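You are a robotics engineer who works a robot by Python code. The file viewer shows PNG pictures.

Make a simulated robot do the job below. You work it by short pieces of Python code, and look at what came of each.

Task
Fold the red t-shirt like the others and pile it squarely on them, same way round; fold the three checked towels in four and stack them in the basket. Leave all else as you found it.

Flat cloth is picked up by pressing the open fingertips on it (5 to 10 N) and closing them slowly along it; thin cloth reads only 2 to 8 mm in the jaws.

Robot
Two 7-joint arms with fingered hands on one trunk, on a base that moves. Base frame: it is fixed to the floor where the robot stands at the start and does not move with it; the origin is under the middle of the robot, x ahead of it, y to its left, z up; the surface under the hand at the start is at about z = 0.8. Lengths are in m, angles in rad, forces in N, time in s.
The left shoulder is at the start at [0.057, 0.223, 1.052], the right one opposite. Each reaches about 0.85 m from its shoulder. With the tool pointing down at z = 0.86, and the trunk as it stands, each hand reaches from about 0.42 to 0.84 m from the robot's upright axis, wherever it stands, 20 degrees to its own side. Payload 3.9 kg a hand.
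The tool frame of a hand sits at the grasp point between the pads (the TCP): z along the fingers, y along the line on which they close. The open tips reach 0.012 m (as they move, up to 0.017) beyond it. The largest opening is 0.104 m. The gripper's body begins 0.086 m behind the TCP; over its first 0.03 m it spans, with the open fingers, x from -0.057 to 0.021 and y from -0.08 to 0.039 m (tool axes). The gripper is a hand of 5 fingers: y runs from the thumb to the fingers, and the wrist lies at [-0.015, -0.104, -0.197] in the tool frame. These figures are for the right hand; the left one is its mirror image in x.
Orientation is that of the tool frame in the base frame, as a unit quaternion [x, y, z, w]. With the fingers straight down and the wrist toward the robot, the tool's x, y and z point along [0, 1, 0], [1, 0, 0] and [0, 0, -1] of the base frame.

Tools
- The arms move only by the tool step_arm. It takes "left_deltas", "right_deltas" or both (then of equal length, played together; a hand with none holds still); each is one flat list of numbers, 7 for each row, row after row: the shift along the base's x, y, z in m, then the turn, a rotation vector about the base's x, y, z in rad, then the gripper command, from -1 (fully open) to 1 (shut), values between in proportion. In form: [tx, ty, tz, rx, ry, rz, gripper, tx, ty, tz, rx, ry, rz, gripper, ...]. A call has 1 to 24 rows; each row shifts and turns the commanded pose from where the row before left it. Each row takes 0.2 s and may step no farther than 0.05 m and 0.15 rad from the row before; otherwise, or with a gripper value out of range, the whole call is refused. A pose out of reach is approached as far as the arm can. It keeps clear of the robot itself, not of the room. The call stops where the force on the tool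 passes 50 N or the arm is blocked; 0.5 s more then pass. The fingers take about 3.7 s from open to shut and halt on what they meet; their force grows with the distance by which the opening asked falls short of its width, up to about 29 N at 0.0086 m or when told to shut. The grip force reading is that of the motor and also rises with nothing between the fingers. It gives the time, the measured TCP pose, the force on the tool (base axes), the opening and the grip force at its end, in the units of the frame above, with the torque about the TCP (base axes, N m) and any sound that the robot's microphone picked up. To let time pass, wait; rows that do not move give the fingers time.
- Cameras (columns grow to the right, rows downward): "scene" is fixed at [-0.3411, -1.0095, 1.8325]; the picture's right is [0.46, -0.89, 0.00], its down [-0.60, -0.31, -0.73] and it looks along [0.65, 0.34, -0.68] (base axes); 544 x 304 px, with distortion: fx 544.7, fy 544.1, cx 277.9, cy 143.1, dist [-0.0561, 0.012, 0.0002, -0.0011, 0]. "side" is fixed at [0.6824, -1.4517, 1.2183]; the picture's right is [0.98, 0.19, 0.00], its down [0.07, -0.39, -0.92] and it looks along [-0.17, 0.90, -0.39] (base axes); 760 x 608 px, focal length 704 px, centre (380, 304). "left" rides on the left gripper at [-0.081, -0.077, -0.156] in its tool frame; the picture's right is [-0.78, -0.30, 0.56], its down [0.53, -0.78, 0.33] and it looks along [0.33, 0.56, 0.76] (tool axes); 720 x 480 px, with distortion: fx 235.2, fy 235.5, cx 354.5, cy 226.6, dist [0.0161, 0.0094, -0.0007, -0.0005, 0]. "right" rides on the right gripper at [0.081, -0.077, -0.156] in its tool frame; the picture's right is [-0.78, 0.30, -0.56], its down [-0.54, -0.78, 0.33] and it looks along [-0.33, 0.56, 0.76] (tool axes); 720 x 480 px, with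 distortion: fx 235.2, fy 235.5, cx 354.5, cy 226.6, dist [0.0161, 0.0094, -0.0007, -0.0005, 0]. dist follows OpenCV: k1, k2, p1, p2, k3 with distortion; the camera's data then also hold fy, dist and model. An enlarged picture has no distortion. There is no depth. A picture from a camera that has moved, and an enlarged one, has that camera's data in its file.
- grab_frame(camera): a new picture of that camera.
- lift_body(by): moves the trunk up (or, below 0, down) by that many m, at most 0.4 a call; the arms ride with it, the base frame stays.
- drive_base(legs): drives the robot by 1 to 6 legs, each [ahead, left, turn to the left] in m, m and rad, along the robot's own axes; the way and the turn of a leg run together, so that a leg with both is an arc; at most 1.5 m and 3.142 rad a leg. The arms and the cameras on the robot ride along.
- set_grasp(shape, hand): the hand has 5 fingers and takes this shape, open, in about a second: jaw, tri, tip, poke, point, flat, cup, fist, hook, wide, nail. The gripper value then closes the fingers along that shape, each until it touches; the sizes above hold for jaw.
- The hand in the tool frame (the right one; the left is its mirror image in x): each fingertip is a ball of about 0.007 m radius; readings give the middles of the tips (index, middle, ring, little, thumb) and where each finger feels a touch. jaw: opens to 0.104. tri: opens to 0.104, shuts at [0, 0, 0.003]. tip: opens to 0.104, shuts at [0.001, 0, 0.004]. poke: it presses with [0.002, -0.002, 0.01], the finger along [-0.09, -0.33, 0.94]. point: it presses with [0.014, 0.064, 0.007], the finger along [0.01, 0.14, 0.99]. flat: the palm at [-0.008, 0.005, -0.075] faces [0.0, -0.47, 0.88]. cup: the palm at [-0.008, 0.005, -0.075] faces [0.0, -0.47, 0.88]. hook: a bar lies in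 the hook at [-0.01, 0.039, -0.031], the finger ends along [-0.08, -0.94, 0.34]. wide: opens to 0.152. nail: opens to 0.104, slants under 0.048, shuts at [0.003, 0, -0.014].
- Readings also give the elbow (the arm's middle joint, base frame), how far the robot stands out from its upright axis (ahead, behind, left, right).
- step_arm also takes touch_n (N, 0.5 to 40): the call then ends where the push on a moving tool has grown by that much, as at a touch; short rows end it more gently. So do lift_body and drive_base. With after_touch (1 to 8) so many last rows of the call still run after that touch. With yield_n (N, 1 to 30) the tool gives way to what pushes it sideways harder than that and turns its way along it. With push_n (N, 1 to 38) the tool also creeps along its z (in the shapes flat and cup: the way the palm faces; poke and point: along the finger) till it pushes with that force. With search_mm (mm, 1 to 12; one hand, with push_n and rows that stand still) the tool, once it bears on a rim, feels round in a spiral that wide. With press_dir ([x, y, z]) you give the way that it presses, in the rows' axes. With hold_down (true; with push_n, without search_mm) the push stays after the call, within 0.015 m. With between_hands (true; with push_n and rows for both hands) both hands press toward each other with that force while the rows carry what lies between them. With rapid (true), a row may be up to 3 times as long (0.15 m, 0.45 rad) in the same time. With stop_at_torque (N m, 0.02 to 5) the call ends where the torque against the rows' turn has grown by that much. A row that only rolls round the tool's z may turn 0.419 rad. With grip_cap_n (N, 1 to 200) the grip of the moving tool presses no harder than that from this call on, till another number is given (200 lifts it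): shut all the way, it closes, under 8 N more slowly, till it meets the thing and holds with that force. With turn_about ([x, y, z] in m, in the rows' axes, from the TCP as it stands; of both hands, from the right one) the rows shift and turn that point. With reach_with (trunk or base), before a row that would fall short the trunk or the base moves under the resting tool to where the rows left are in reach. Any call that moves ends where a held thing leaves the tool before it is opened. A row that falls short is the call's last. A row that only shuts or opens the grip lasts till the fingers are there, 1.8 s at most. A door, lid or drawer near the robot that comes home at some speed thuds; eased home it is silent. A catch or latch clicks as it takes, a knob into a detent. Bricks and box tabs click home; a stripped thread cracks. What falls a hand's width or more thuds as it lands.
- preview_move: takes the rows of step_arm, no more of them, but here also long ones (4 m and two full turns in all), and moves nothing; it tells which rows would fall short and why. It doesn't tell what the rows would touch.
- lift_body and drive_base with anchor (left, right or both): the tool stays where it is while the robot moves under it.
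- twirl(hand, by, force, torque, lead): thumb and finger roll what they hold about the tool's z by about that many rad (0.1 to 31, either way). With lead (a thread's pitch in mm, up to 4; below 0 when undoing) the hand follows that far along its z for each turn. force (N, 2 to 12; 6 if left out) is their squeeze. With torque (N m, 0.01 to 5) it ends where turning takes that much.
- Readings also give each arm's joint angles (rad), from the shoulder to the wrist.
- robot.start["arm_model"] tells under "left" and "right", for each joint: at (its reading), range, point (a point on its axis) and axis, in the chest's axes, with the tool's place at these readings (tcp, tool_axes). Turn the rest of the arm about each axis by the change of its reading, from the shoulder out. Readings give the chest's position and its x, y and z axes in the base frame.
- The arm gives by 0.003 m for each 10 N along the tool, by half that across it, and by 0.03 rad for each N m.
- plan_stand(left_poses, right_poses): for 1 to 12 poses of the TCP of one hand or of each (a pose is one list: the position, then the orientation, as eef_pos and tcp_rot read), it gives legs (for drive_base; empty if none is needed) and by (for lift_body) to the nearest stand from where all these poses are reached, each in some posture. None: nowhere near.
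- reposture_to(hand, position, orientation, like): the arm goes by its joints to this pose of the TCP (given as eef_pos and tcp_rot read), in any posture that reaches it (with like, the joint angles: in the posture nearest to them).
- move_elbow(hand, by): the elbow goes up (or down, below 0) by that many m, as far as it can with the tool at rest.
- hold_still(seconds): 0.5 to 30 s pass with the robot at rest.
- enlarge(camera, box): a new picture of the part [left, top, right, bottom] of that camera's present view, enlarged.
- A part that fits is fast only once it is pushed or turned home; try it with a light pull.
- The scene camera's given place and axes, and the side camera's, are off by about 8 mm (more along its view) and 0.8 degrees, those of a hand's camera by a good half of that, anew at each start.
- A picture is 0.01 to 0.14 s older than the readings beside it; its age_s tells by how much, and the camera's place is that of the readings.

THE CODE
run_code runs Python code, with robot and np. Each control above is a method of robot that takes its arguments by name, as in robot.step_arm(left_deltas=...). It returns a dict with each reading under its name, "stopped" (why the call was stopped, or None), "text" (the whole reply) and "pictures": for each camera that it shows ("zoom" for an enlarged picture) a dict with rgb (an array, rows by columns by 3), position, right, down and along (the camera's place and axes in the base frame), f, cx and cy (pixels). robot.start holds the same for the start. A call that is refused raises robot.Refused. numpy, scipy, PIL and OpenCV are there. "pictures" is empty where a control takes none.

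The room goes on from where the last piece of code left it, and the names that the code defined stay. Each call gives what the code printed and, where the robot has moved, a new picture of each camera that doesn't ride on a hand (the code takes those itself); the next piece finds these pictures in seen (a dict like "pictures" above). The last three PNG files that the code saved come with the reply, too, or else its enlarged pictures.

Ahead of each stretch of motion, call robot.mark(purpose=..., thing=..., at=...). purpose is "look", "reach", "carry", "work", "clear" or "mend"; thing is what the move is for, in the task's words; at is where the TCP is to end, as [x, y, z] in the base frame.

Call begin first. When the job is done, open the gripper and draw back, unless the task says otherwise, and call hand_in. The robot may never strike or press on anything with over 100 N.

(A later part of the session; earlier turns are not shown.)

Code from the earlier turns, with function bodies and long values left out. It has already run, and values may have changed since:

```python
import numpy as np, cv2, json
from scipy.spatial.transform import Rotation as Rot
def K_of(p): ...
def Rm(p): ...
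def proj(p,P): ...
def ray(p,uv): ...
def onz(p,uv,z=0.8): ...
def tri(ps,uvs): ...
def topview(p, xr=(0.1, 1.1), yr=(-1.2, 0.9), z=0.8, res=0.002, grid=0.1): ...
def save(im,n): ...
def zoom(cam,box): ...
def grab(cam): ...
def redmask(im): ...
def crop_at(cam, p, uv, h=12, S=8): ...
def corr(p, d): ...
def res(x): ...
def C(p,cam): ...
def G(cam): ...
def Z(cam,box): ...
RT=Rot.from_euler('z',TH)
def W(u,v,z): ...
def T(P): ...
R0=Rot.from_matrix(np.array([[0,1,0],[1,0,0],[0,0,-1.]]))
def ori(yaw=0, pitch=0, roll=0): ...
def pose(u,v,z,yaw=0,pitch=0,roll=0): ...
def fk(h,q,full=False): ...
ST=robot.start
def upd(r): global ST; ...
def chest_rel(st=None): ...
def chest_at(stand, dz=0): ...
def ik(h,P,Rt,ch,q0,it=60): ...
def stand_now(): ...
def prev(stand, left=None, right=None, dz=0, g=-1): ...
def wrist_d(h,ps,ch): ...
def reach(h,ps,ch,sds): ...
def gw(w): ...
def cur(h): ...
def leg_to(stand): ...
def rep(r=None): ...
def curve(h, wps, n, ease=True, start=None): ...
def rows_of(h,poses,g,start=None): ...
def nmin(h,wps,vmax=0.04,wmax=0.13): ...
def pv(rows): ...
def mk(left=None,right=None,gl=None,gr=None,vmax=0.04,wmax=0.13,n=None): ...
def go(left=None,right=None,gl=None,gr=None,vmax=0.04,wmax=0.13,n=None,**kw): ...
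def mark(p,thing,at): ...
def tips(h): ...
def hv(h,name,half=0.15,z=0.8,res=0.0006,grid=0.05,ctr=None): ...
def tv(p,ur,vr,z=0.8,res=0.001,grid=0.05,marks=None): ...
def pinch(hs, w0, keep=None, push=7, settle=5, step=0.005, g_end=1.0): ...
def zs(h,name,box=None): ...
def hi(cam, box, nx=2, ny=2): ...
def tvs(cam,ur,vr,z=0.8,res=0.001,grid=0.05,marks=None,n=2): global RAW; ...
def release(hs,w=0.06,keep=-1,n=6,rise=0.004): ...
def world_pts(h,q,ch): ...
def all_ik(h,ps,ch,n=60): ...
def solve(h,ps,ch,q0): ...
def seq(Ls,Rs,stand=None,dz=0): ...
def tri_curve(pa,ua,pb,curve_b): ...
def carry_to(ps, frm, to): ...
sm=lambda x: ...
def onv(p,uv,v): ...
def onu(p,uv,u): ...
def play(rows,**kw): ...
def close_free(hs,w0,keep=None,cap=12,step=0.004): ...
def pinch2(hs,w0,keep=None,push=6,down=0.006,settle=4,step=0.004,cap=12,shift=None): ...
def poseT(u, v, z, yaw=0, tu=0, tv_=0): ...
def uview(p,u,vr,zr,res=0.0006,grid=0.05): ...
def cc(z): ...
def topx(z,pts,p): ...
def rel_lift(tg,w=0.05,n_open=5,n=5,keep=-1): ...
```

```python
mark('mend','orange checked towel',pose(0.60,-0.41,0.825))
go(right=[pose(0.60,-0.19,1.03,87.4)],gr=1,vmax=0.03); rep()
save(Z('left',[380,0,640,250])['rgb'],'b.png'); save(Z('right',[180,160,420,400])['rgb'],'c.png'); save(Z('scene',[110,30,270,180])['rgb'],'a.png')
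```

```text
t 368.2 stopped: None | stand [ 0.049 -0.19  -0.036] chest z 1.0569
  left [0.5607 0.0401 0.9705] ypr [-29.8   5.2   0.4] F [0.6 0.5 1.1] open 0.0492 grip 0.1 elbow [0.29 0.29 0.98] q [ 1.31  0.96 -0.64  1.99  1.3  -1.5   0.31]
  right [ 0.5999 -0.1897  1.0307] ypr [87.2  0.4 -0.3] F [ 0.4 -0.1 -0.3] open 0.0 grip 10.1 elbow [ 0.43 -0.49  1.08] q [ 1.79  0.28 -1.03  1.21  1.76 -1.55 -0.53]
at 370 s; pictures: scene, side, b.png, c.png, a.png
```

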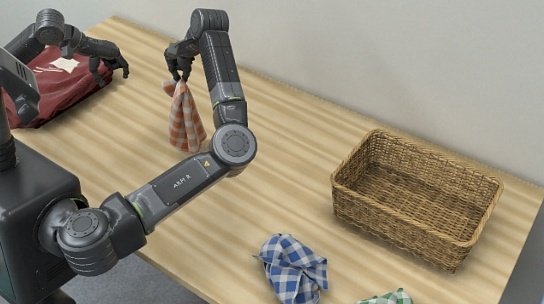

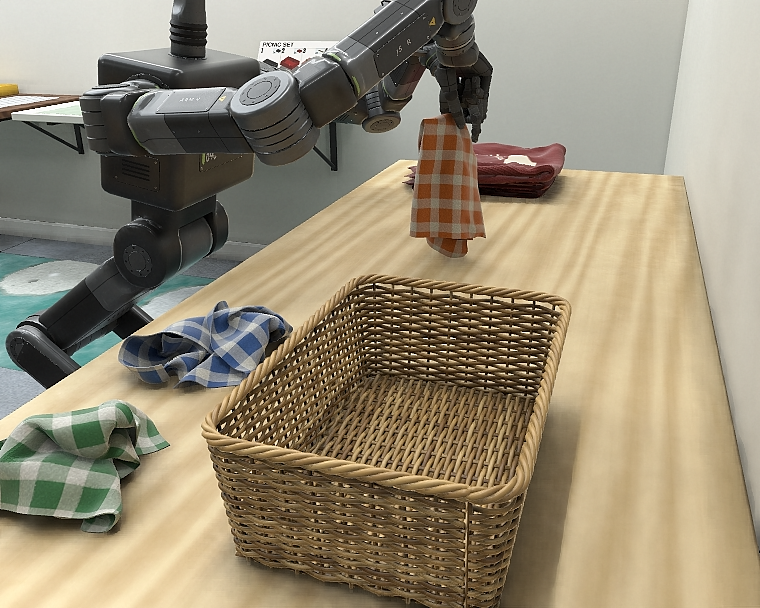

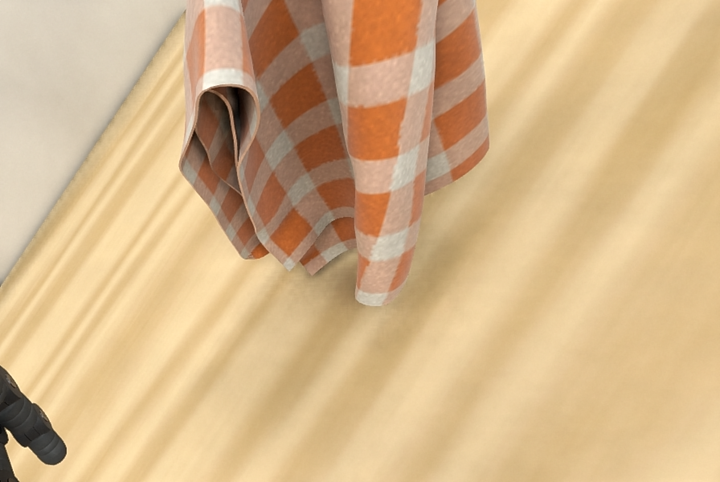

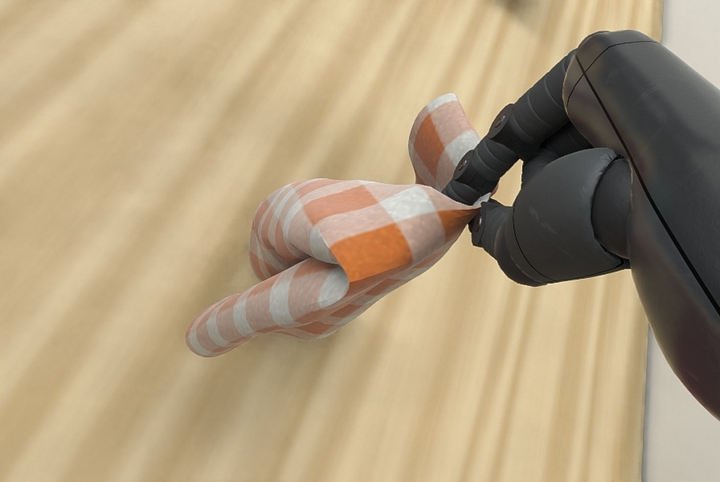

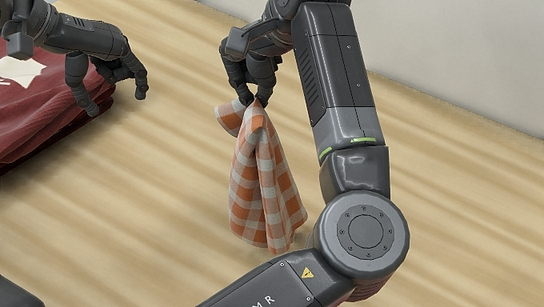

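```python
go(right=[pose(0.60,-0.25,0.965,72,5),pose(0.60,-0.335,0.885,65,15),pose(0.60,-0.41,0.832,65,22)],gr=1,vmax=0.025); rep()
save(Z('left',[380,0,640,250])['rgb'],'b.png'); hv('right','c.png',half=0.18,res=0.0006,z=0.81,ctr=(0.6,-0.3)); save(Z('side',[360,180,540,320])['rgb'],'a.png')
```

```text
t 374.6 stopped: None | stand [ 0.049 -0.19  -0.036] chest z 1.0574
  left [0.5607 0.0391 0.9708] ypr [-29.8   5.1   0.5] F [0.6 0.6 0.8] open 0.0492 grip 0.0 elbow [0.29 0.29 0.98] q [ 1.31  0.96 -0.64  1.99  1.3  -1.5   0.31]
  right [ 0.5997 -0.4108  0.8316] ypr [65.1 22.  -0.1] F [ 0.1  0.  -0.2] open 0.0 grip 9.7 elbow [ 0.26 -0.68  0.94] q [ 1.02  1.   -0.79  1.61  1.94 -0.96 -0.88]
at 375 s; pictures: scene, side, b.png, c.png, a.png
```

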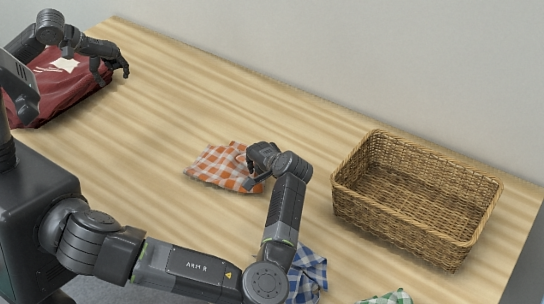

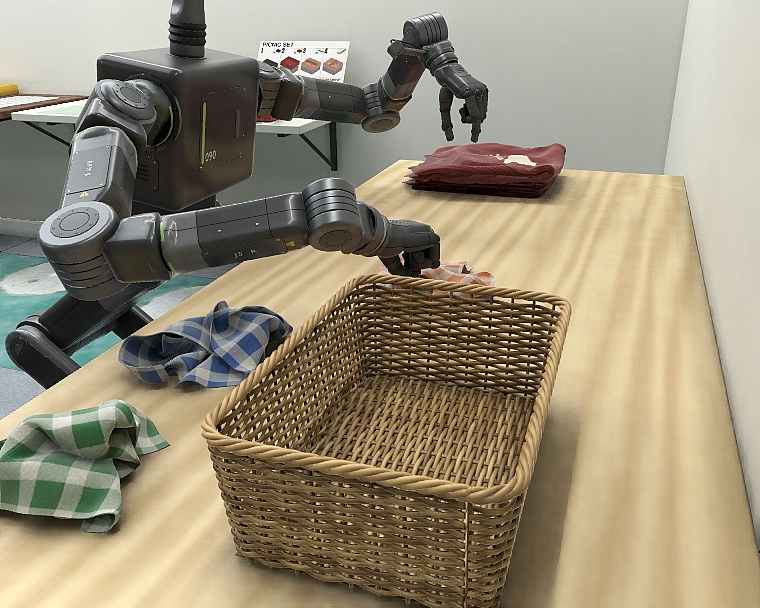

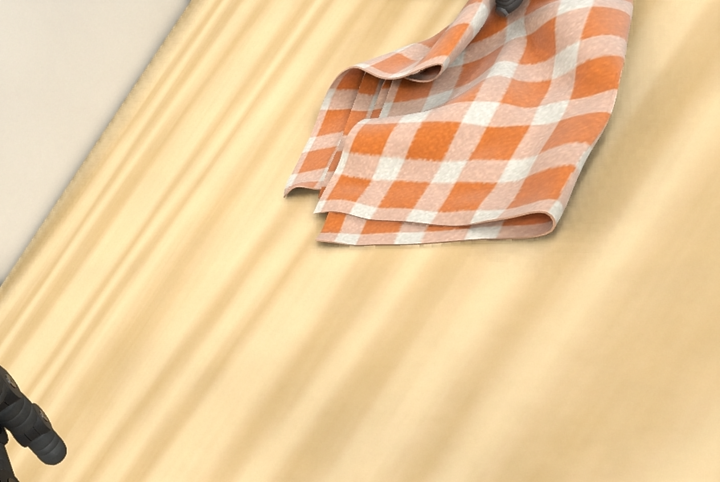

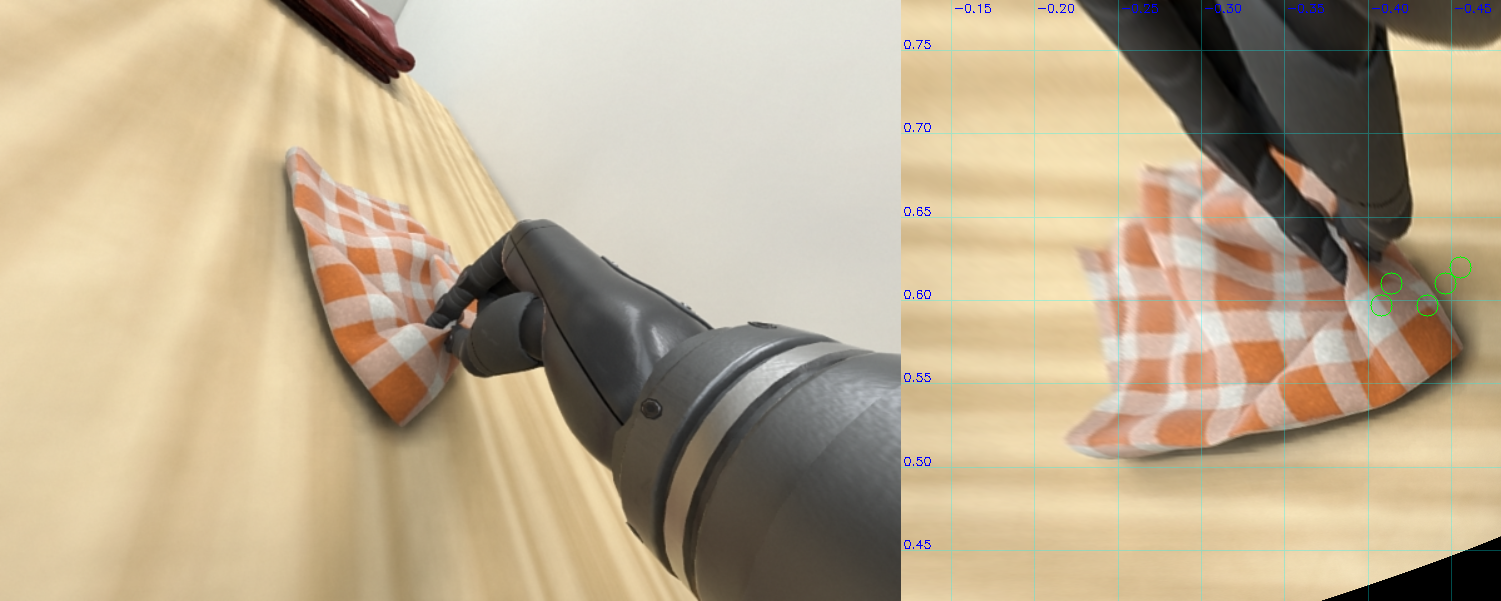

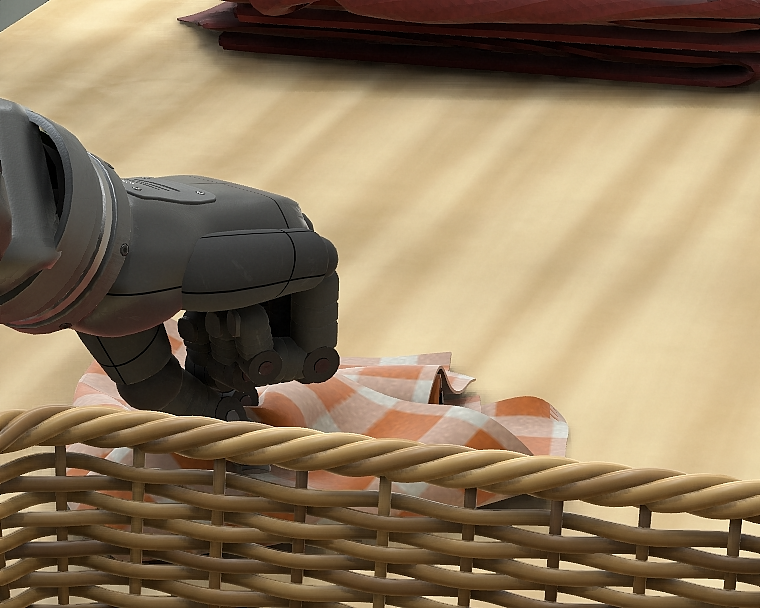

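```python
mark('clear','orange checked towel',pose(0.59,-0.42,0.92))
rel_lift({'right':[pose(0.595,-0.42,0.92,60,10)]},keep=0,w=0.055)
hv('right','c.png',half=0.18,res=0.0006,z=0.81,ctr=(0.6,-0.32)); save(tvs('scene',(0.45,0.75),(-0.5,-0.15),0.81,0.0005,0.05),'a.png');save(Z('left',[380,0,640,200])['rgb'],'b.png')
```

```text
t 378.1 stopped: None | stand [ 0.049 -0.19  -0.036] chest z 1.0574
  left [0.5608 0.0392 0.9707] ypr [-29.8   5.1   0.5] F [0.7 0.6 0.7] open 0.0492 grip 0.1 elbow [0.29 0.29 0.98] q [ 1.31  0.96 -0.64  1.99  1.3  -1.5   0.31]
  right [ 0.5952 -0.4193  0.9208] ypr [59.8  9.6  0. ] F [-0.1 -0.  -0.2] open 0.0525 grip 0.0 elbow [ 0.29 -0.68  0.99] q [ 1.33  0.99 -0.85  1.68  1.74 -1.23 -0.46]
at 378 s; pictures: scene, side, c.png, a.png, b.png
```

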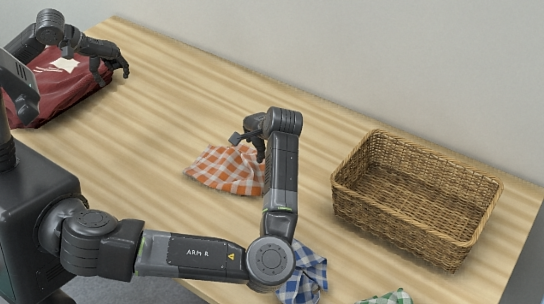

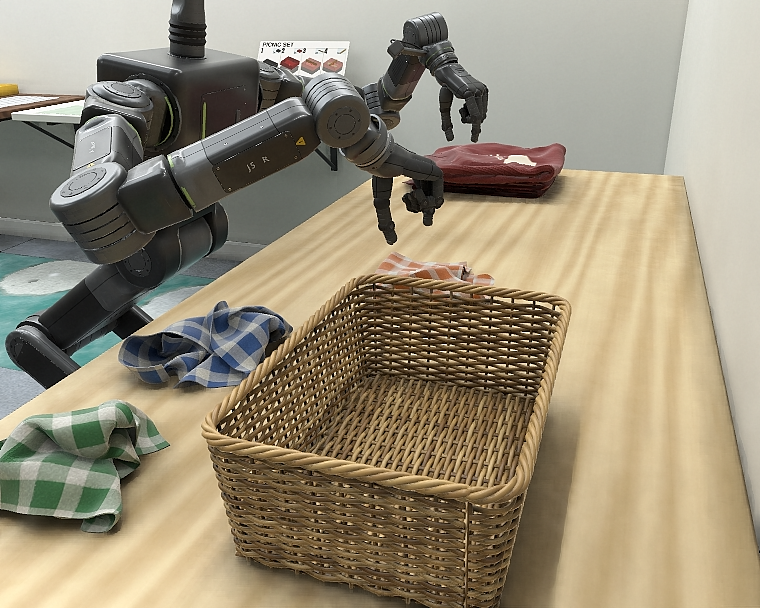

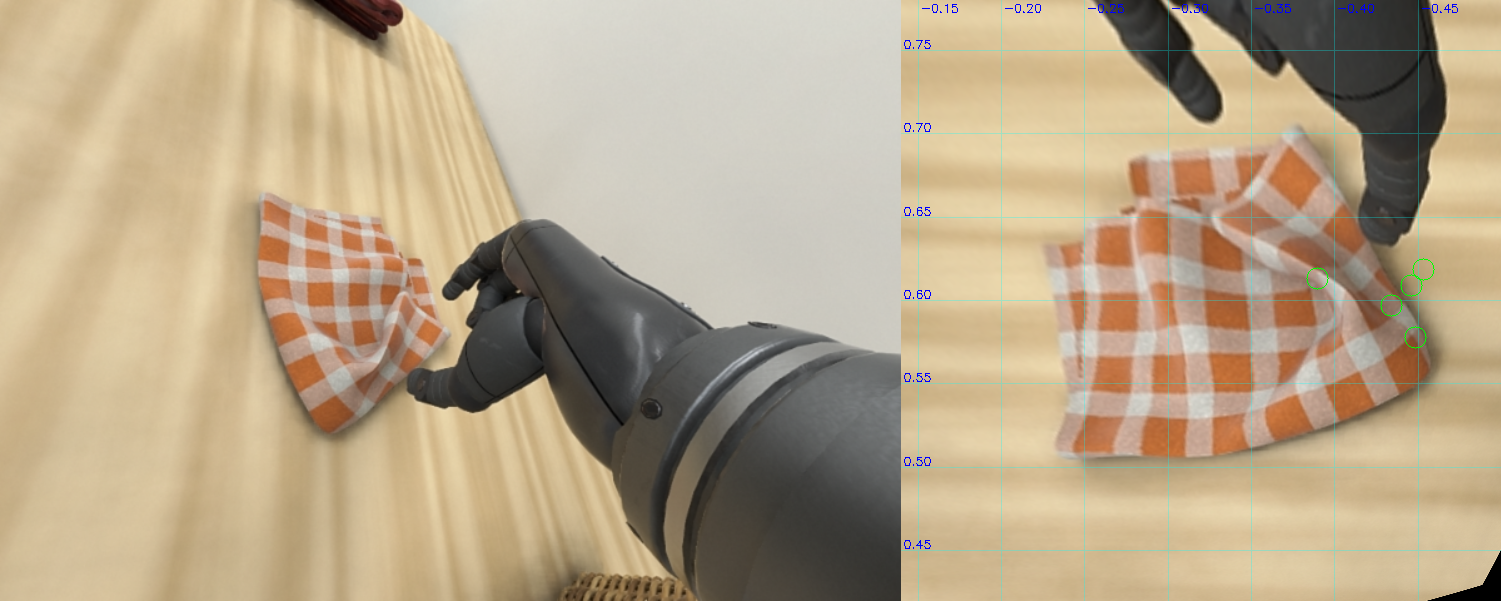

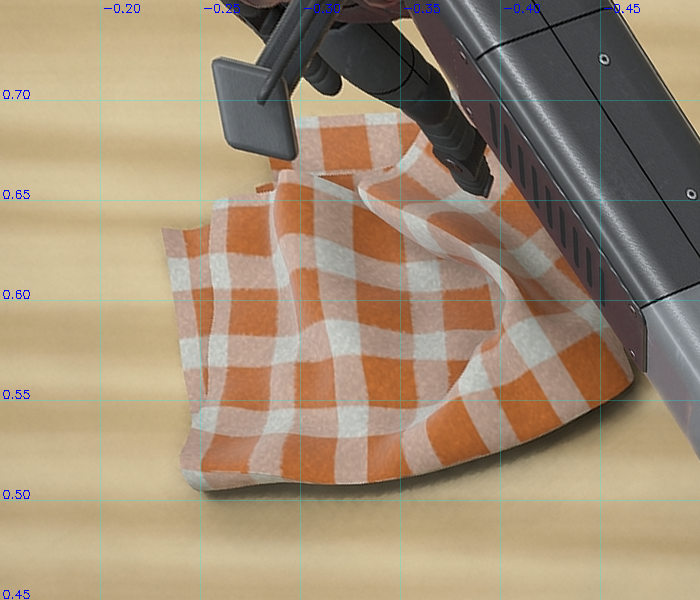

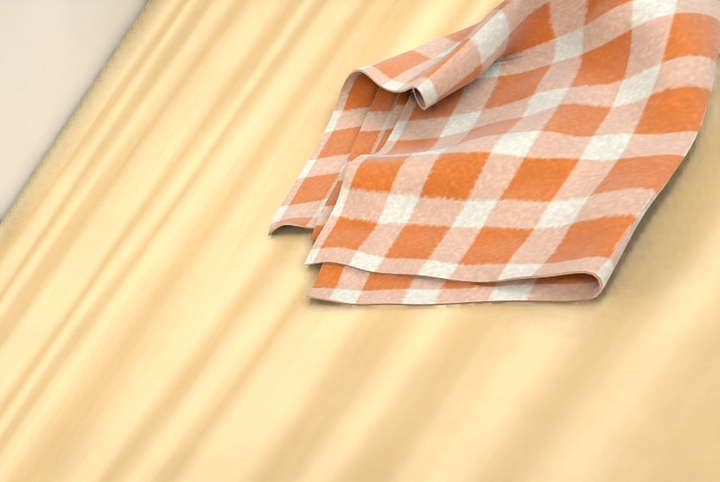

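```python
zr=Z('right',[200,140,400,360]); zl=Z('left',[440,0,580,120]); zsd=Z('side',[370,230,500,310]); zsc=Z('scene',[180,130,280,205])
save(np.hstack([zr['rgb'],zl['rgb']]),'a.png'); save(zsd['rgb'],'b.png'); save(cv2.resize(zsc['rgb'],None,fx=2,fy=2),'c.png')
```

```text
at 378 s; pictures: a.png, b.png, c.png
```

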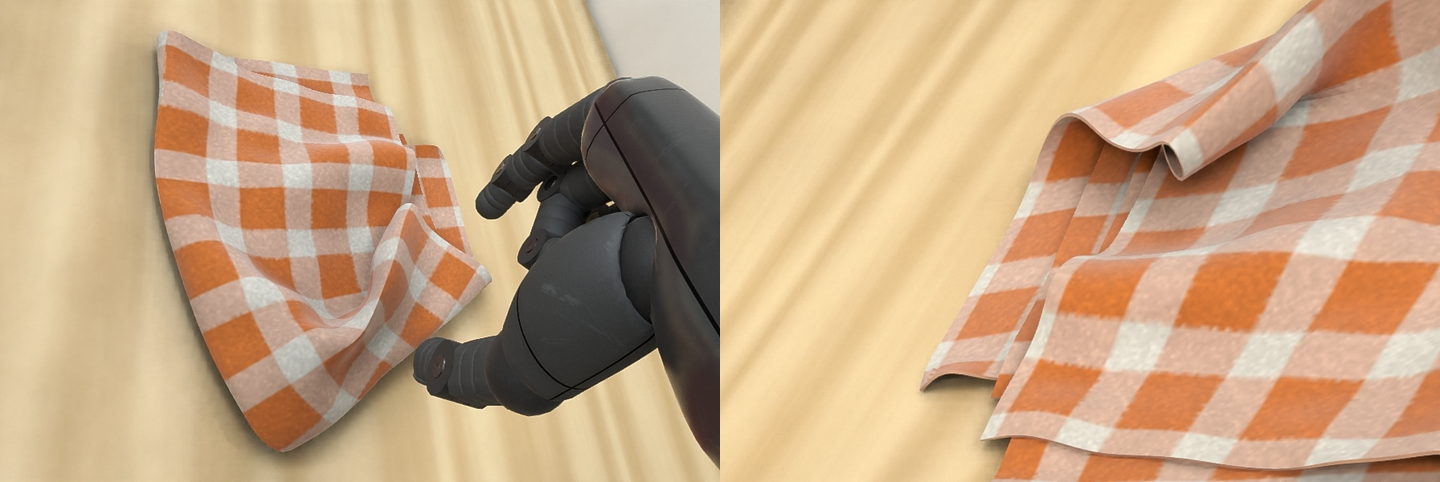

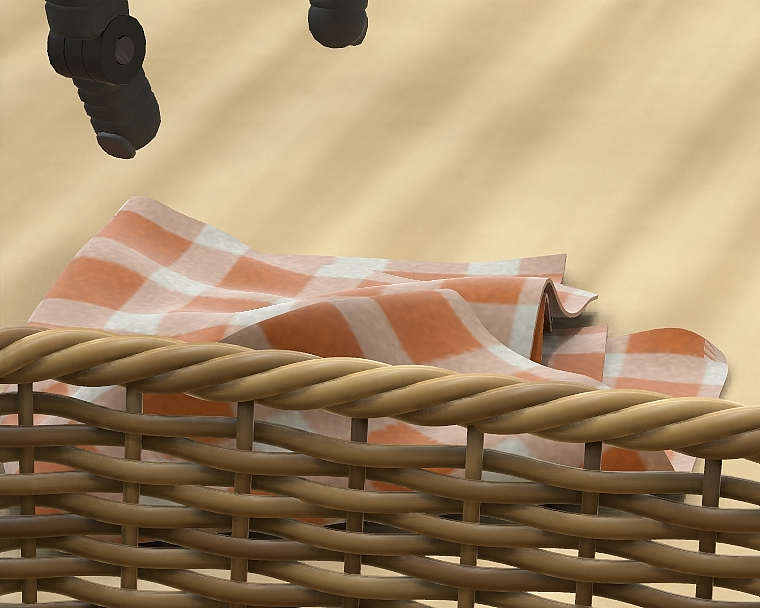

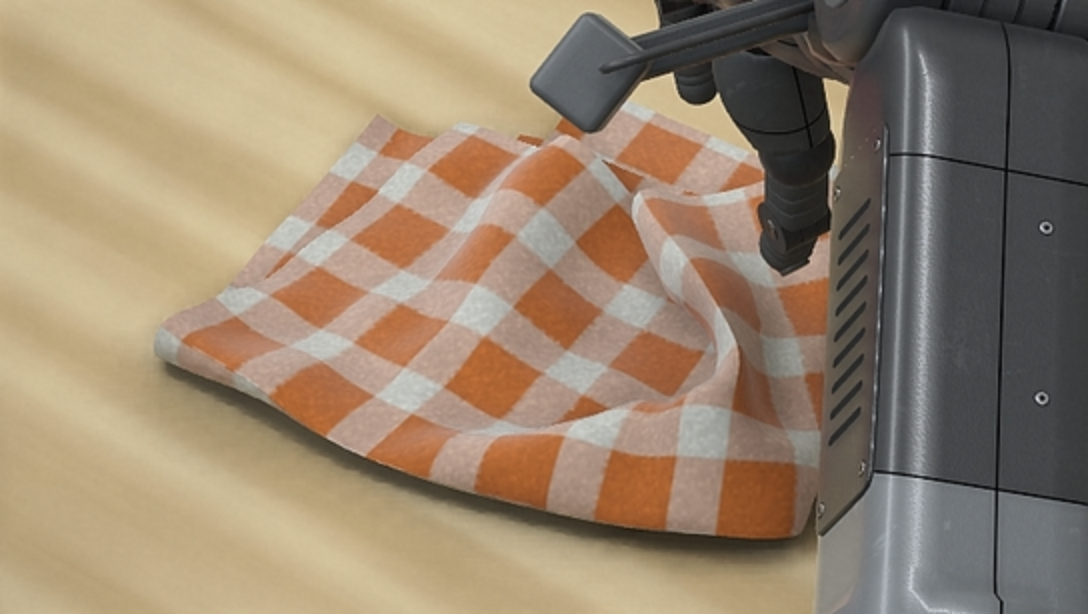

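```python
def two(uc,v,z,far='left',yl=-90,yr=90,pl=0,pr=0,tu=0,d=0.048):
    s=1 if far=='left' else -1
    def P(u,yaw,p):
        R=RT*Rot.from_euler('y',-tu,degrees=True)*Rot.from_euler('z',yaw,degrees=True)*Rot.from_euler('y',-p,degrees=True)*R0
        return list(W(u,v,z))+list(R.as_quat())
    return P(uc+s*d,yl,pl),P(uc-s*d,yr,pr)
def chk(ps,S,dz=0):
    o=seq([p[0] for p in ps],[p[1] for p in ps],S,dz); return [(a,b[:110]) for a,b in o]
for far in ('left','right'):
  for S in [(0.13,-0.78,0),(0.13,-0.70,0)]:
    for yy in (90,75):
      k=dict(far=far,yl=-yy,yr=yy)
      A=[two(0.64,S[1],1.0,**k),two(0.71,-0.70,1.14,pl=15,pr=15,**k),two(0.71,-0.69,1.0,**k),two(0.71,-0.78,0.9,**k),two(0.71,-0.86,0.83,**k)]
      print('a',far,S,yy,chk(A,S))
      B=[two(0.64,S[1],1.0,**k),two(0.71,-0.72,1.33,pl=40,pr=40,**k),two(0.71,-0.72,1.2,pl=20,pr=20,**k),two(0.71,-0.92,0.98,**k),two(0.71,-0.74,0.83,**k)]
      print('b',far,S,yy,chk(B,S))
```

```text
a left (0.13, -0.78, 0) 90 [('left ', 'row 2 (row 2: the arm is stretched; short by 0.009 m and 0.017 rad; another posture of the arm reaches the las')]
b left (0.13, -0.78, 0) 90 [('left ', 'row 2, 3, 4 (row 2: joint 4 at its end (1 is at the shoulder); short by 0.123 m and 0.244 rad; another posture')]
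a left (0.13, -0.78, 0) 75 []
b left (0.13, -0.78, 0) 75 [('left ', 'row 2, 3 (row 2: the arm is stretched; short by 0.028 m and 0.052 rad; another posture of the arm reaches the ')]
a left (0.13, -0.7, 0) 90 [('left ', 'row 2, 5 (row 2: the arm is stretched; short by 0.015 m and 0.017 rad; the last pose is in reach with the trun')]
b left (0.13, -0.7, 0) 90 [('left ', 'row 2, 3, 4, 5 (row 2: joint 4 at its end (1 is at the shoulder); short by 0.127 m and 0.262 rad; another post')]
a left (0.13, -0.7, 0) 75 []
b left (0.13, -0.7, 0) 75 [('left ', 'row 2, 3, 4, 5 (row 2: the arm is stretched; short by 0.029 m and 0.052 rad; another posture of the arm reache')]
a right (0.13, -0.78, 0) 90 [('right', 'row 2, 3 (row 2: joint 4 at its end (1 is at the shoulder); short by 0.035 m and 0.052 rad; another posture of')]
b right (0.13, -0.78, 0) 90 [('right', 'row 2, 3, 4 (row 2: the arm is stretched; short by 0.131 m and 0.262 rad; another posture of the arm reaches t')]
a right (0.13, -0.78, 0) 75 []
b right (0.13, -0.78, 0) 75 [('right', 'row 2, 3 (row 2: the arm is stretched; short by 0.033 m and 0.07 rad; another posture of the arm reaches the l')]
a right (0.13, -0.7, 0) 90 [('right', 'row 2 (row 2: joint 4 at its end (1 is at the shoulder); short by 0.012 m and 0.017 rad; another posture of th')]
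b right (0.13, -0.7, 0) 90 [('right', 'row 2, 3, 4 (row 2: the arm is stretched; short by 0.119 m and 0.227 rad; another posture of the arm reaches t')]
a right (0.13, -0.7, 0) 75 []
b right (0.13, -0.7, 0) 75 [('right', 'row 2 (row 2: the arm is stretched; short by 0.022 m and 0.035 rad; another posture of the arm reaches the las')]
at 378 s; pictures: scene, side
```

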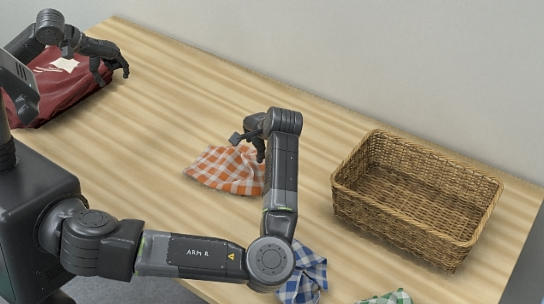

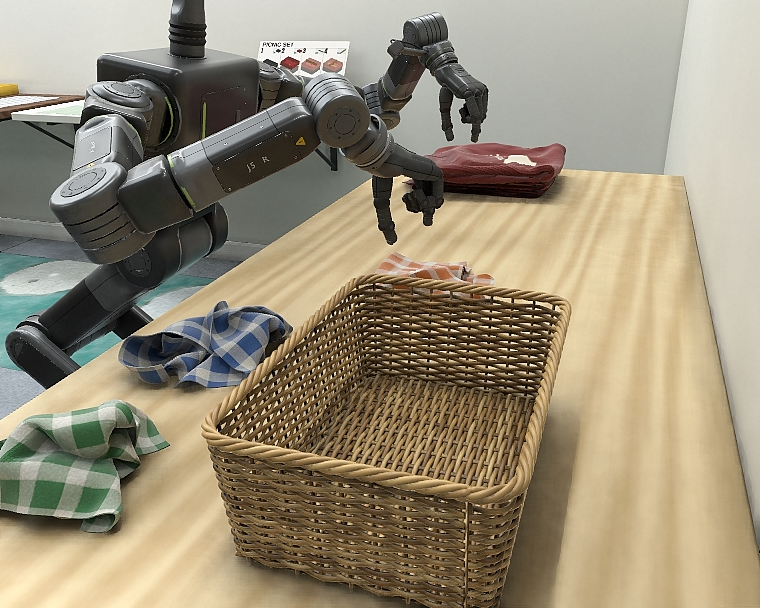

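```python
def poseG(u,v,z,yaw,p=0,tu=0):
    R=RT*Rot.from_euler('y',-tu,degrees=True)*Rot.from_euler('z',yaw,degrees=True)*Rot.from_euler('y',-p,degrees=True)*R0
    return list(W(u,v,z))+list(R.as_quat())
Ls=[poseG(0.60,-0.2,0.92,-65),poseG(0.618,-0.292,0.825,-85),poseG(0.62,-0.30,1.0,-85),poseG(0.63,-0.34,1.21,-80,20,15),poseG(0.64,-0.17,1.0,-85,0,5),poseG(0.645,0.02,0.83,-85,10)]
Rs=[poseG(0.54,-0.34,0.91,78,0,5),poseG(0.525,-0.28,0.825,88,0,10),poseG(0.527,-0.29,1.0,88,0,10),poseG(0.537,-0.335,1.21,80,20,20),poseG(0.547,-0.165,1.0,88,0,10),poseG(0.552,0.025,0.83,88,-10,10)]
print(seq(Ls,Rs))
ch=chest_at(stand_now())
for h,ps in (('left',Ls),('right',Rs)):
    q=np.array(ST[h+'_joint angles'])
    for p in ps:
        q,e=solve(h,p,ch,q); print(h,np.round(q,2),round(e,4))
# triangulate features
def pz(z,xy): return np.array(xy,float)
print('near corner',T(tri([zr,zsc],[(163,33),(157/2,340/2)])[0]))
print('top far corner',T(tri([zl,zsc],[(981-720,438),(458/2,124/2)])[0]))
print('ridge tip',T(tri([zl,zr],[(1175-720,160),(408,204)])[0]))
print('wave top',T(tri([zl,zsc],[(1058-720,265),(570/2,137/2)])[0]))
```

```text
[]
left [ 1.45  0.31 -0.92  1.52  1.29 -1.45 -0.1 ] 0.0
left [ 1.4   0.03 -1.02  1.08  1.36 -1.31 -0.61] 0.0001
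left [ 1.73 -0.07 -0.9   0.9   1.47 -1.53 -0.55] 0.0001
left [ 2.   -0.11 -0.71  0.81  1.47 -1.32 -0.58] 0.0002
left [ 1.64  0.23 -0.83  1.16  1.5  -1.6  -0.64] 0.0
left [ 1.24  0.6  -0.68  1.11  1.69 -1.55 -1.15] 0.0
right [ 1.4   0.86 -0.94  1.85  1.67 -1.35 -0.47] 0.0
right [ 1.26  0.76 -1.05  1.92  1.49 -1.19 -0.57] 0.0
right [ 1.6   0.7  -0.91  1.81  1.74 -1.49 -0.46] 0.0
right [ 1.84  0.73 -0.65  1.56  1.92 -1.48 -0.53] 0.0
right [ 1.71  0.38 -1.06  1.63  1.61 -1.4  -0.34] 0.0
right [ 1.59 -0.2  -1.38  1.1   1.3  -1.19 -0.29] 0.0
near corner [ 0.50579662 -0.24789255  0.81926199]
top far corner [ 0.65380409 -0.25213788  0.80355984]
ridge tip [ 0.63010458 -0.34171138  0.83504682]
wave top [ 0.65016585 -0.3063414   0.82819244]
at 378 s; pictures: scene, side
```

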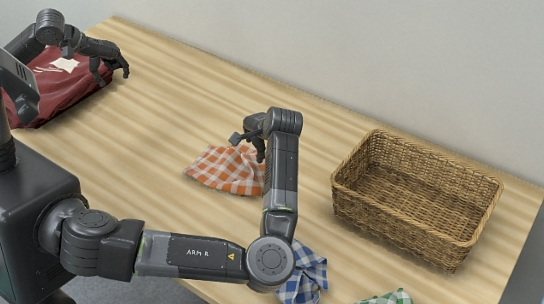

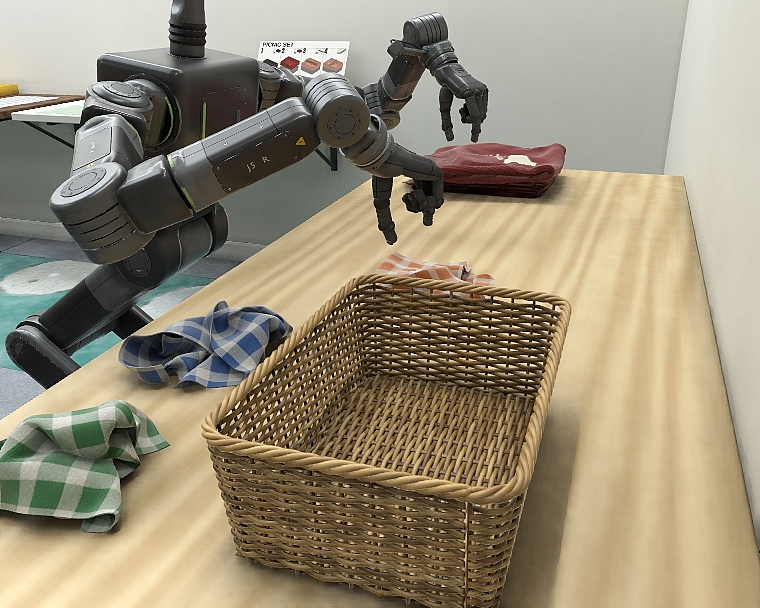

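```python
Ls=[poseG(0.615,-0.2,0.92,-65),poseG(0.62,-0.292,0.832,-85)]
Rs=[poseG(0.535,-0.34,0.90,78,0,8),poseG(0.526,-0.285,0.832,88,0,10)]
mark('mend','orange checked towel',Rs[-1])
go(left=Ls,right=Rs,gl=gw(0.045),gr=gw(0.045),vmax=0.035); rep()
hv('left','a.png',half=0.1,res=0.0004,z=0.808,grid=0.02,ctr=(0.58,-0.29)); hv('right','b.png',half=0.1,res=0.0004,z=0.808,grid=0.02,ctr=(0.58,-0.29)); save(Z('side',[330,160,530,320])['rgb'],'c.png')
```

```text
t 382.2 stopped: None | stand [ 0.049 -0.19  -0.036] chest z 1.0567
  left [ 0.62  -0.291  0.832] ypr [-85.    0.2  -0.5] F [0.1 0.4 0.5] open 0.0449 grip 0.1 elbow [0.42 0.02 0.95] q [ 1.4   0.03 -0.98  1.08  1.35 -1.35 -0.62]
  right [ 0.5258 -0.2857  0.8313] ypr [88.1  0.5 -9.7] F [0. 0. 0.] open 0.0449 grip 0.1 elbow [ 0.33 -0.63  0.95] q [ 1.29  0.78 -1.07  1.92  1.52 -1.19 -0.57]
at 382 s; pictures: scene, side, a.png, b.png, c.png
```

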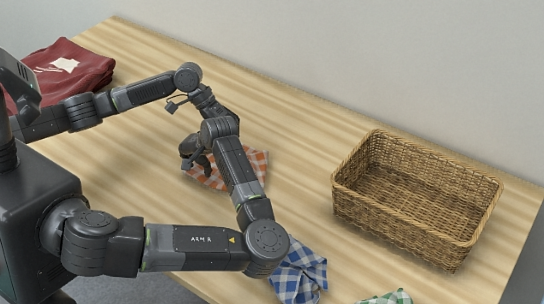

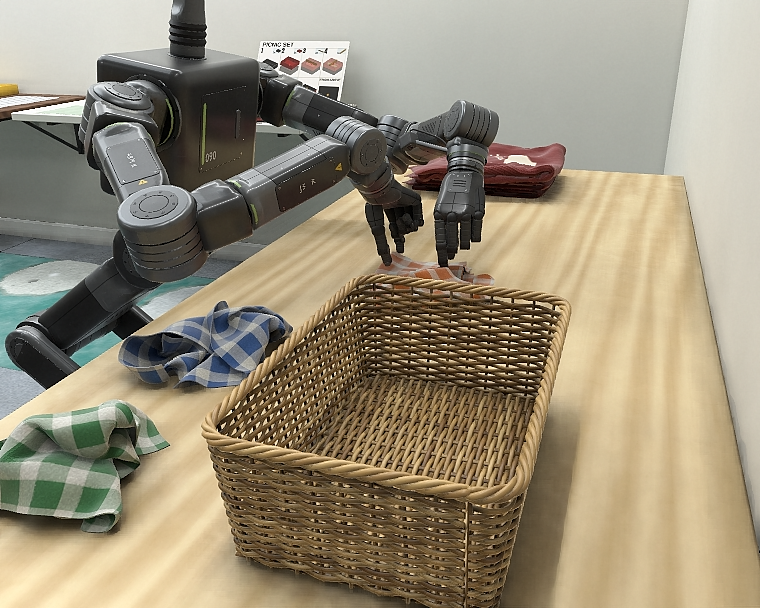

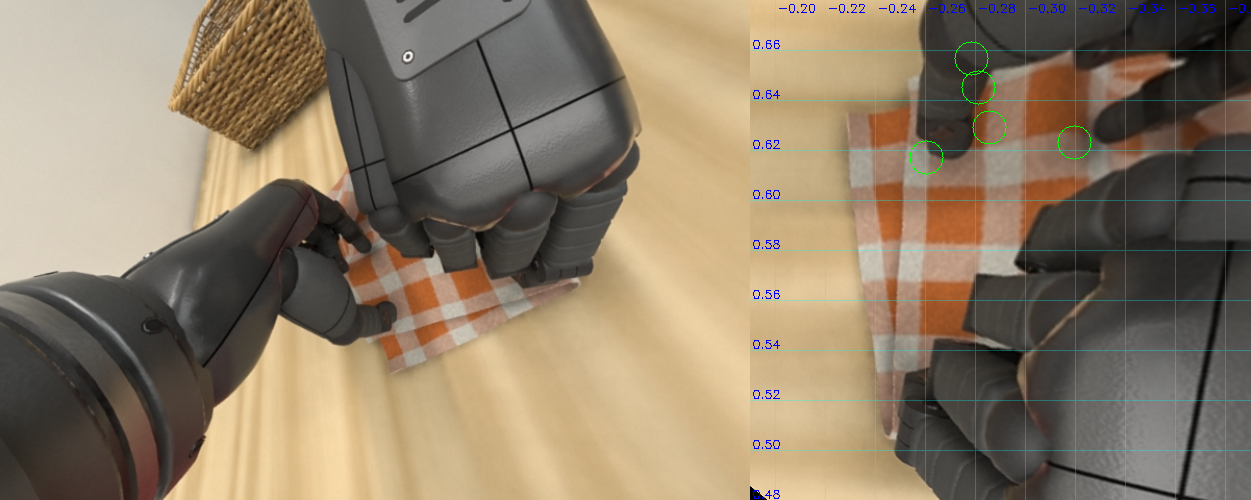

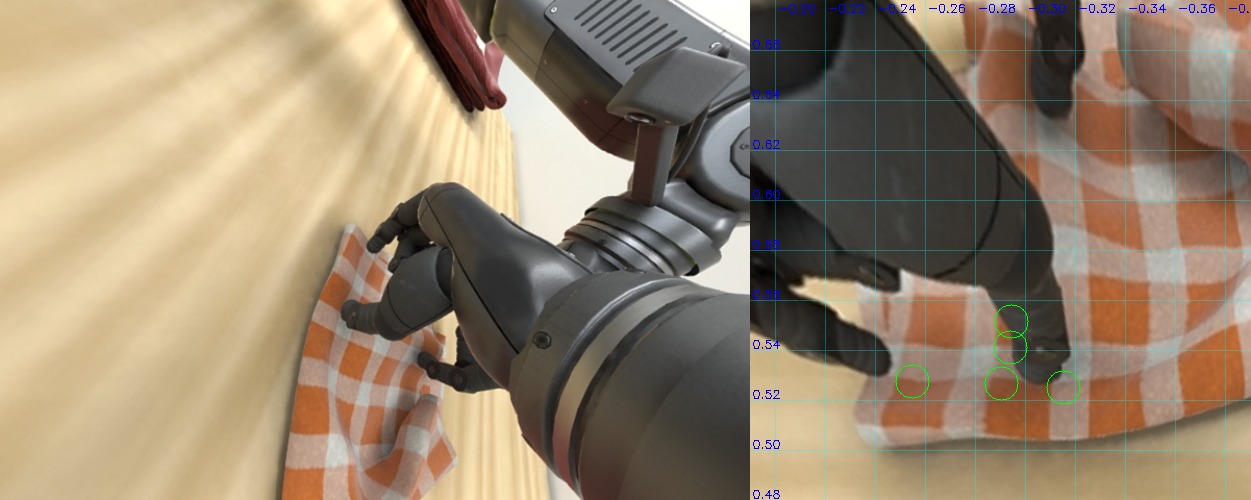

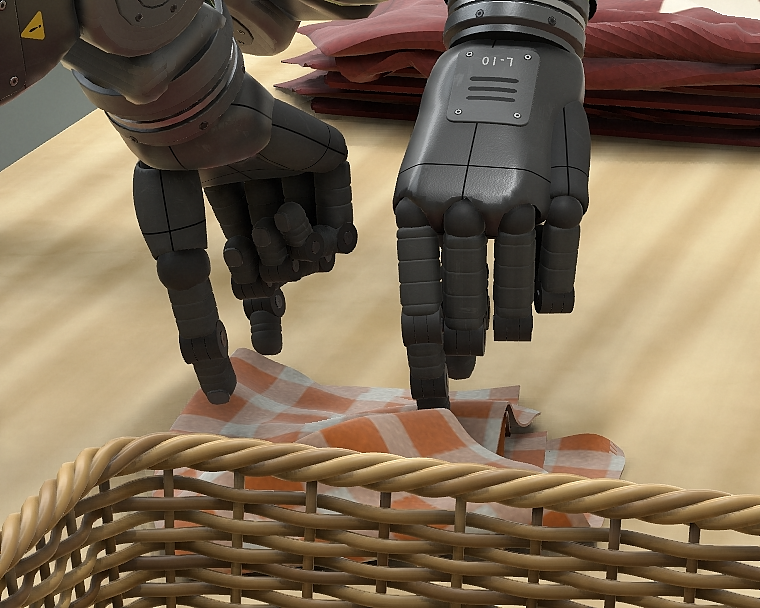

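```python
pinch2(['left','right'],{'left':0.045,'right':0.045},{'left':-1,'right':1},push=6,down=0.013,cap=9,step=0.005,shift={'left':(0,-0.001),'right':(0.001,0)})
print(ST['left_fingertips'],ST['right_fingertips'])
L=T(ST['left_eef_pos']);R_=T(ST['right_eef_pos'])
go(left=[poseG(L[0],L[1]-0.01,0.88,-85)],right=[poseG(R_[0],R_[1]-0.01,0.88,88,0,10)],gl=1,gr=1,n=6); rep()
print(ST['left_fingertips'],ST['right_fingertips'])
save(np.hstack([Z('left',[230,130,530,400])['rgb'],Z('right',[200,130,500,400])['rgb']]),'a.png'); save(Z('side',[340,180,530,320])['rgb'],'c.png')
```

```text
t 383.9 stopped: None | stand [ 0.049 -0.19  -0.036] chest z 1.0567
  left [ 0.6192 -0.2922  0.814 ] ypr [-85.1   0.6  -0.3] F [-0.1  1.2  6.4] open 0.0446 grip 0.1 elbow [0.42 0.02 0.94] q [ 1.36  0.02 -0.98  1.07  1.34 -1.32 -0.64]
  right [ 0.5277 -0.2854  0.8131] ypr [88.1  0.4 -9.9] F [-1.2 -0.6  6.8] open 0.0455 grip 0.1 elbow [ 0.33 -0.63  0.94] q [ 1.26  0.78 -1.08  1.91  1.49 -1.16 -0.6 ]
t 386.8 stopped: None | stand [ 0.049 -0.19  -0.036] chest z 1.0567
  left [ 0.6172 -0.2724  0.8136] ypr [-85.1   0.5  -0.3] F [-0.7 -0.3  6.7] open 0.0142 grip 9.0 elbow [0.41 0.04 0.94] q [ 1.34  0.08 -0.97  1.13  1.34 -1.34 -0.64]
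  right [ 0.5293 -0.2658  0.8124] ypr [88.1  0.5 -9.9] F [-0.6 -1.1  5.1] open 0.0106 grip 9.4 elbow [ 0.34 -0.62  0.94] q [ 1.27  0.72 -1.09  1.89  1.45 -1.17 -0.56]
[[-0.0011, 0.0103, 0.0031], [0.008, -0.0017, -0.0587], [0.0255, -0.0046, -0.0647], [0.0372, -0.0055, -0.0698], [-0.0012, -0.0088, 0.0009]] [[0.0009, 0.0081, 0.0031], [-0.0079, -0.0017, -0.0596], [-0.0245, -0.0043, -0.0652], [-0.0368, -0.0046, -0.0704], [-0.0007, -0.0097, 0.0016]]
t 388.7 stopped: None | stand [ 0.049 -0.19  -0.036] chest z 1.0566
  left [ 0.618  -0.2813  0.8766] ypr [-85.1  -0.    0. ] F [0.  1.1 0.2] open 0.0102 grip 9.0 elbow [0.42 0.03 0.97] q [ 1.45  0.04 -0.93  1.12  1.36 -1.42 -0.57]
  right [ 0.5291 -0.2753  0.8774] ypr [88.1  0.5 -9.7] F [-0.1 -0.1 -0.4] open 0.0099 grip 8.8 elbow [ 0.35 -0.62  0.97] q [ 1.38  0.73 -1.02  1.91  1.56 -1.28 -0.51]
[[-0.0023, 0.0078, 0.0033], [0.008, -0.0017, -0.0587], [0.0255, -0.0046, -0.0647], [0.0372, -0.0055, -0.0698], [-0.0021, -0.0094, 0.0019]] [[0.001, 0.0072, 0.0018], [-0.0079, -0.0017, -0.0596], [-0.0245, -0.0043, -0.0652], [-0.0368, -0.0046, -0.0704], [-0.0006, -0.0077, 0.0023]]
at 389 s; pictures: scene, side, a.png, c.png
```

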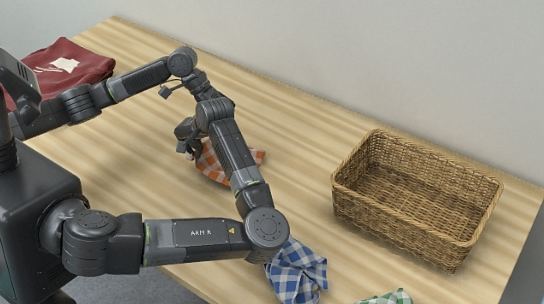

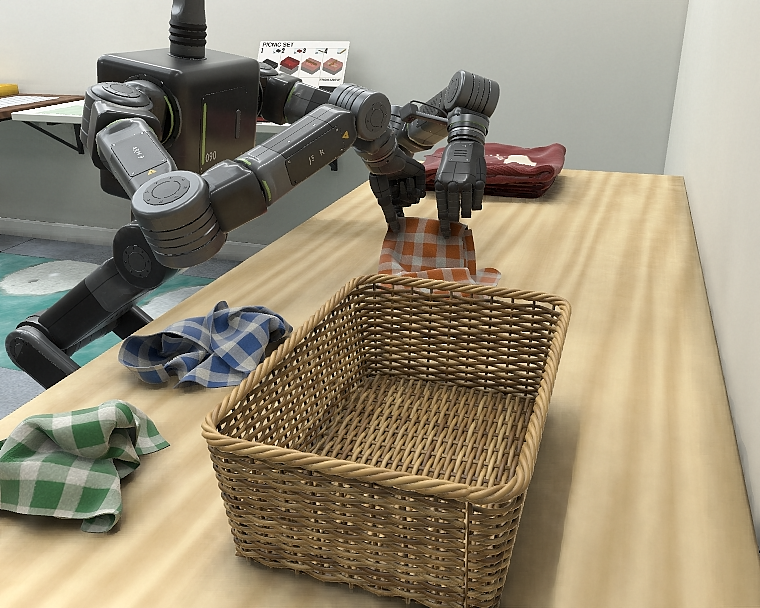

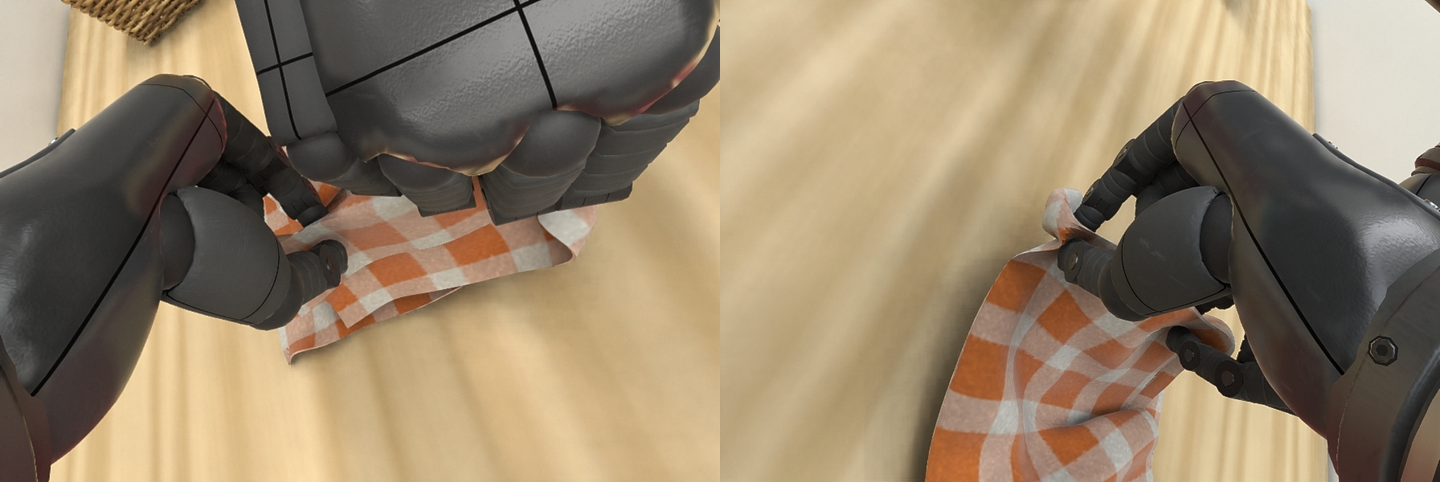

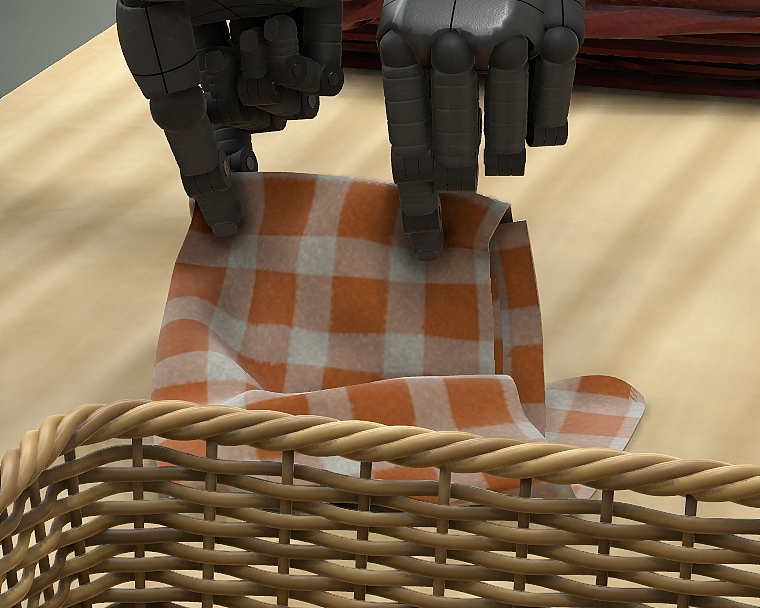

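```python
go(left=[poseG(0.618,-0.29,0.93,-85)],right=[poseG(0.529,-0.284,0.93,88,0,10)],gl=1,gr=1,n=5); rep()
save(np.hstack([Z('left',[230,130,530,400])['rgb'],Z('right',[200,130,500,400])['rgb']]),'a.png'); save(Z('side',[370,160,520,310])['rgb'],'c.png')
```

```text
t 390.3 stopped: None | stand [ 0.049 -0.19  -0.036] chest z 1.0566
  left [ 0.618  -0.2907  0.9298] ypr [-85.1  -0.4   0.3] F [0.3 0.8 0.3] open 0.005 grip 8.7 elbow [0.43 0.01 1.  ] q [ 1.56 -0.   -0.9   1.07  1.38 -1.49 -0.54]
  right [ 0.5289 -0.2849  0.9298] ypr [ 88.1   0.3 -10.1] F [ 0.1 -0.2 -0.2] open 0.0099 grip 8.9 elbow [ 0.36 -0.62  0.99] q [ 1.47  0.73 -0.97  1.89  1.64 -1.38 -0.49]
at 391 s; pictures: scene, side, a.png, c.png
```

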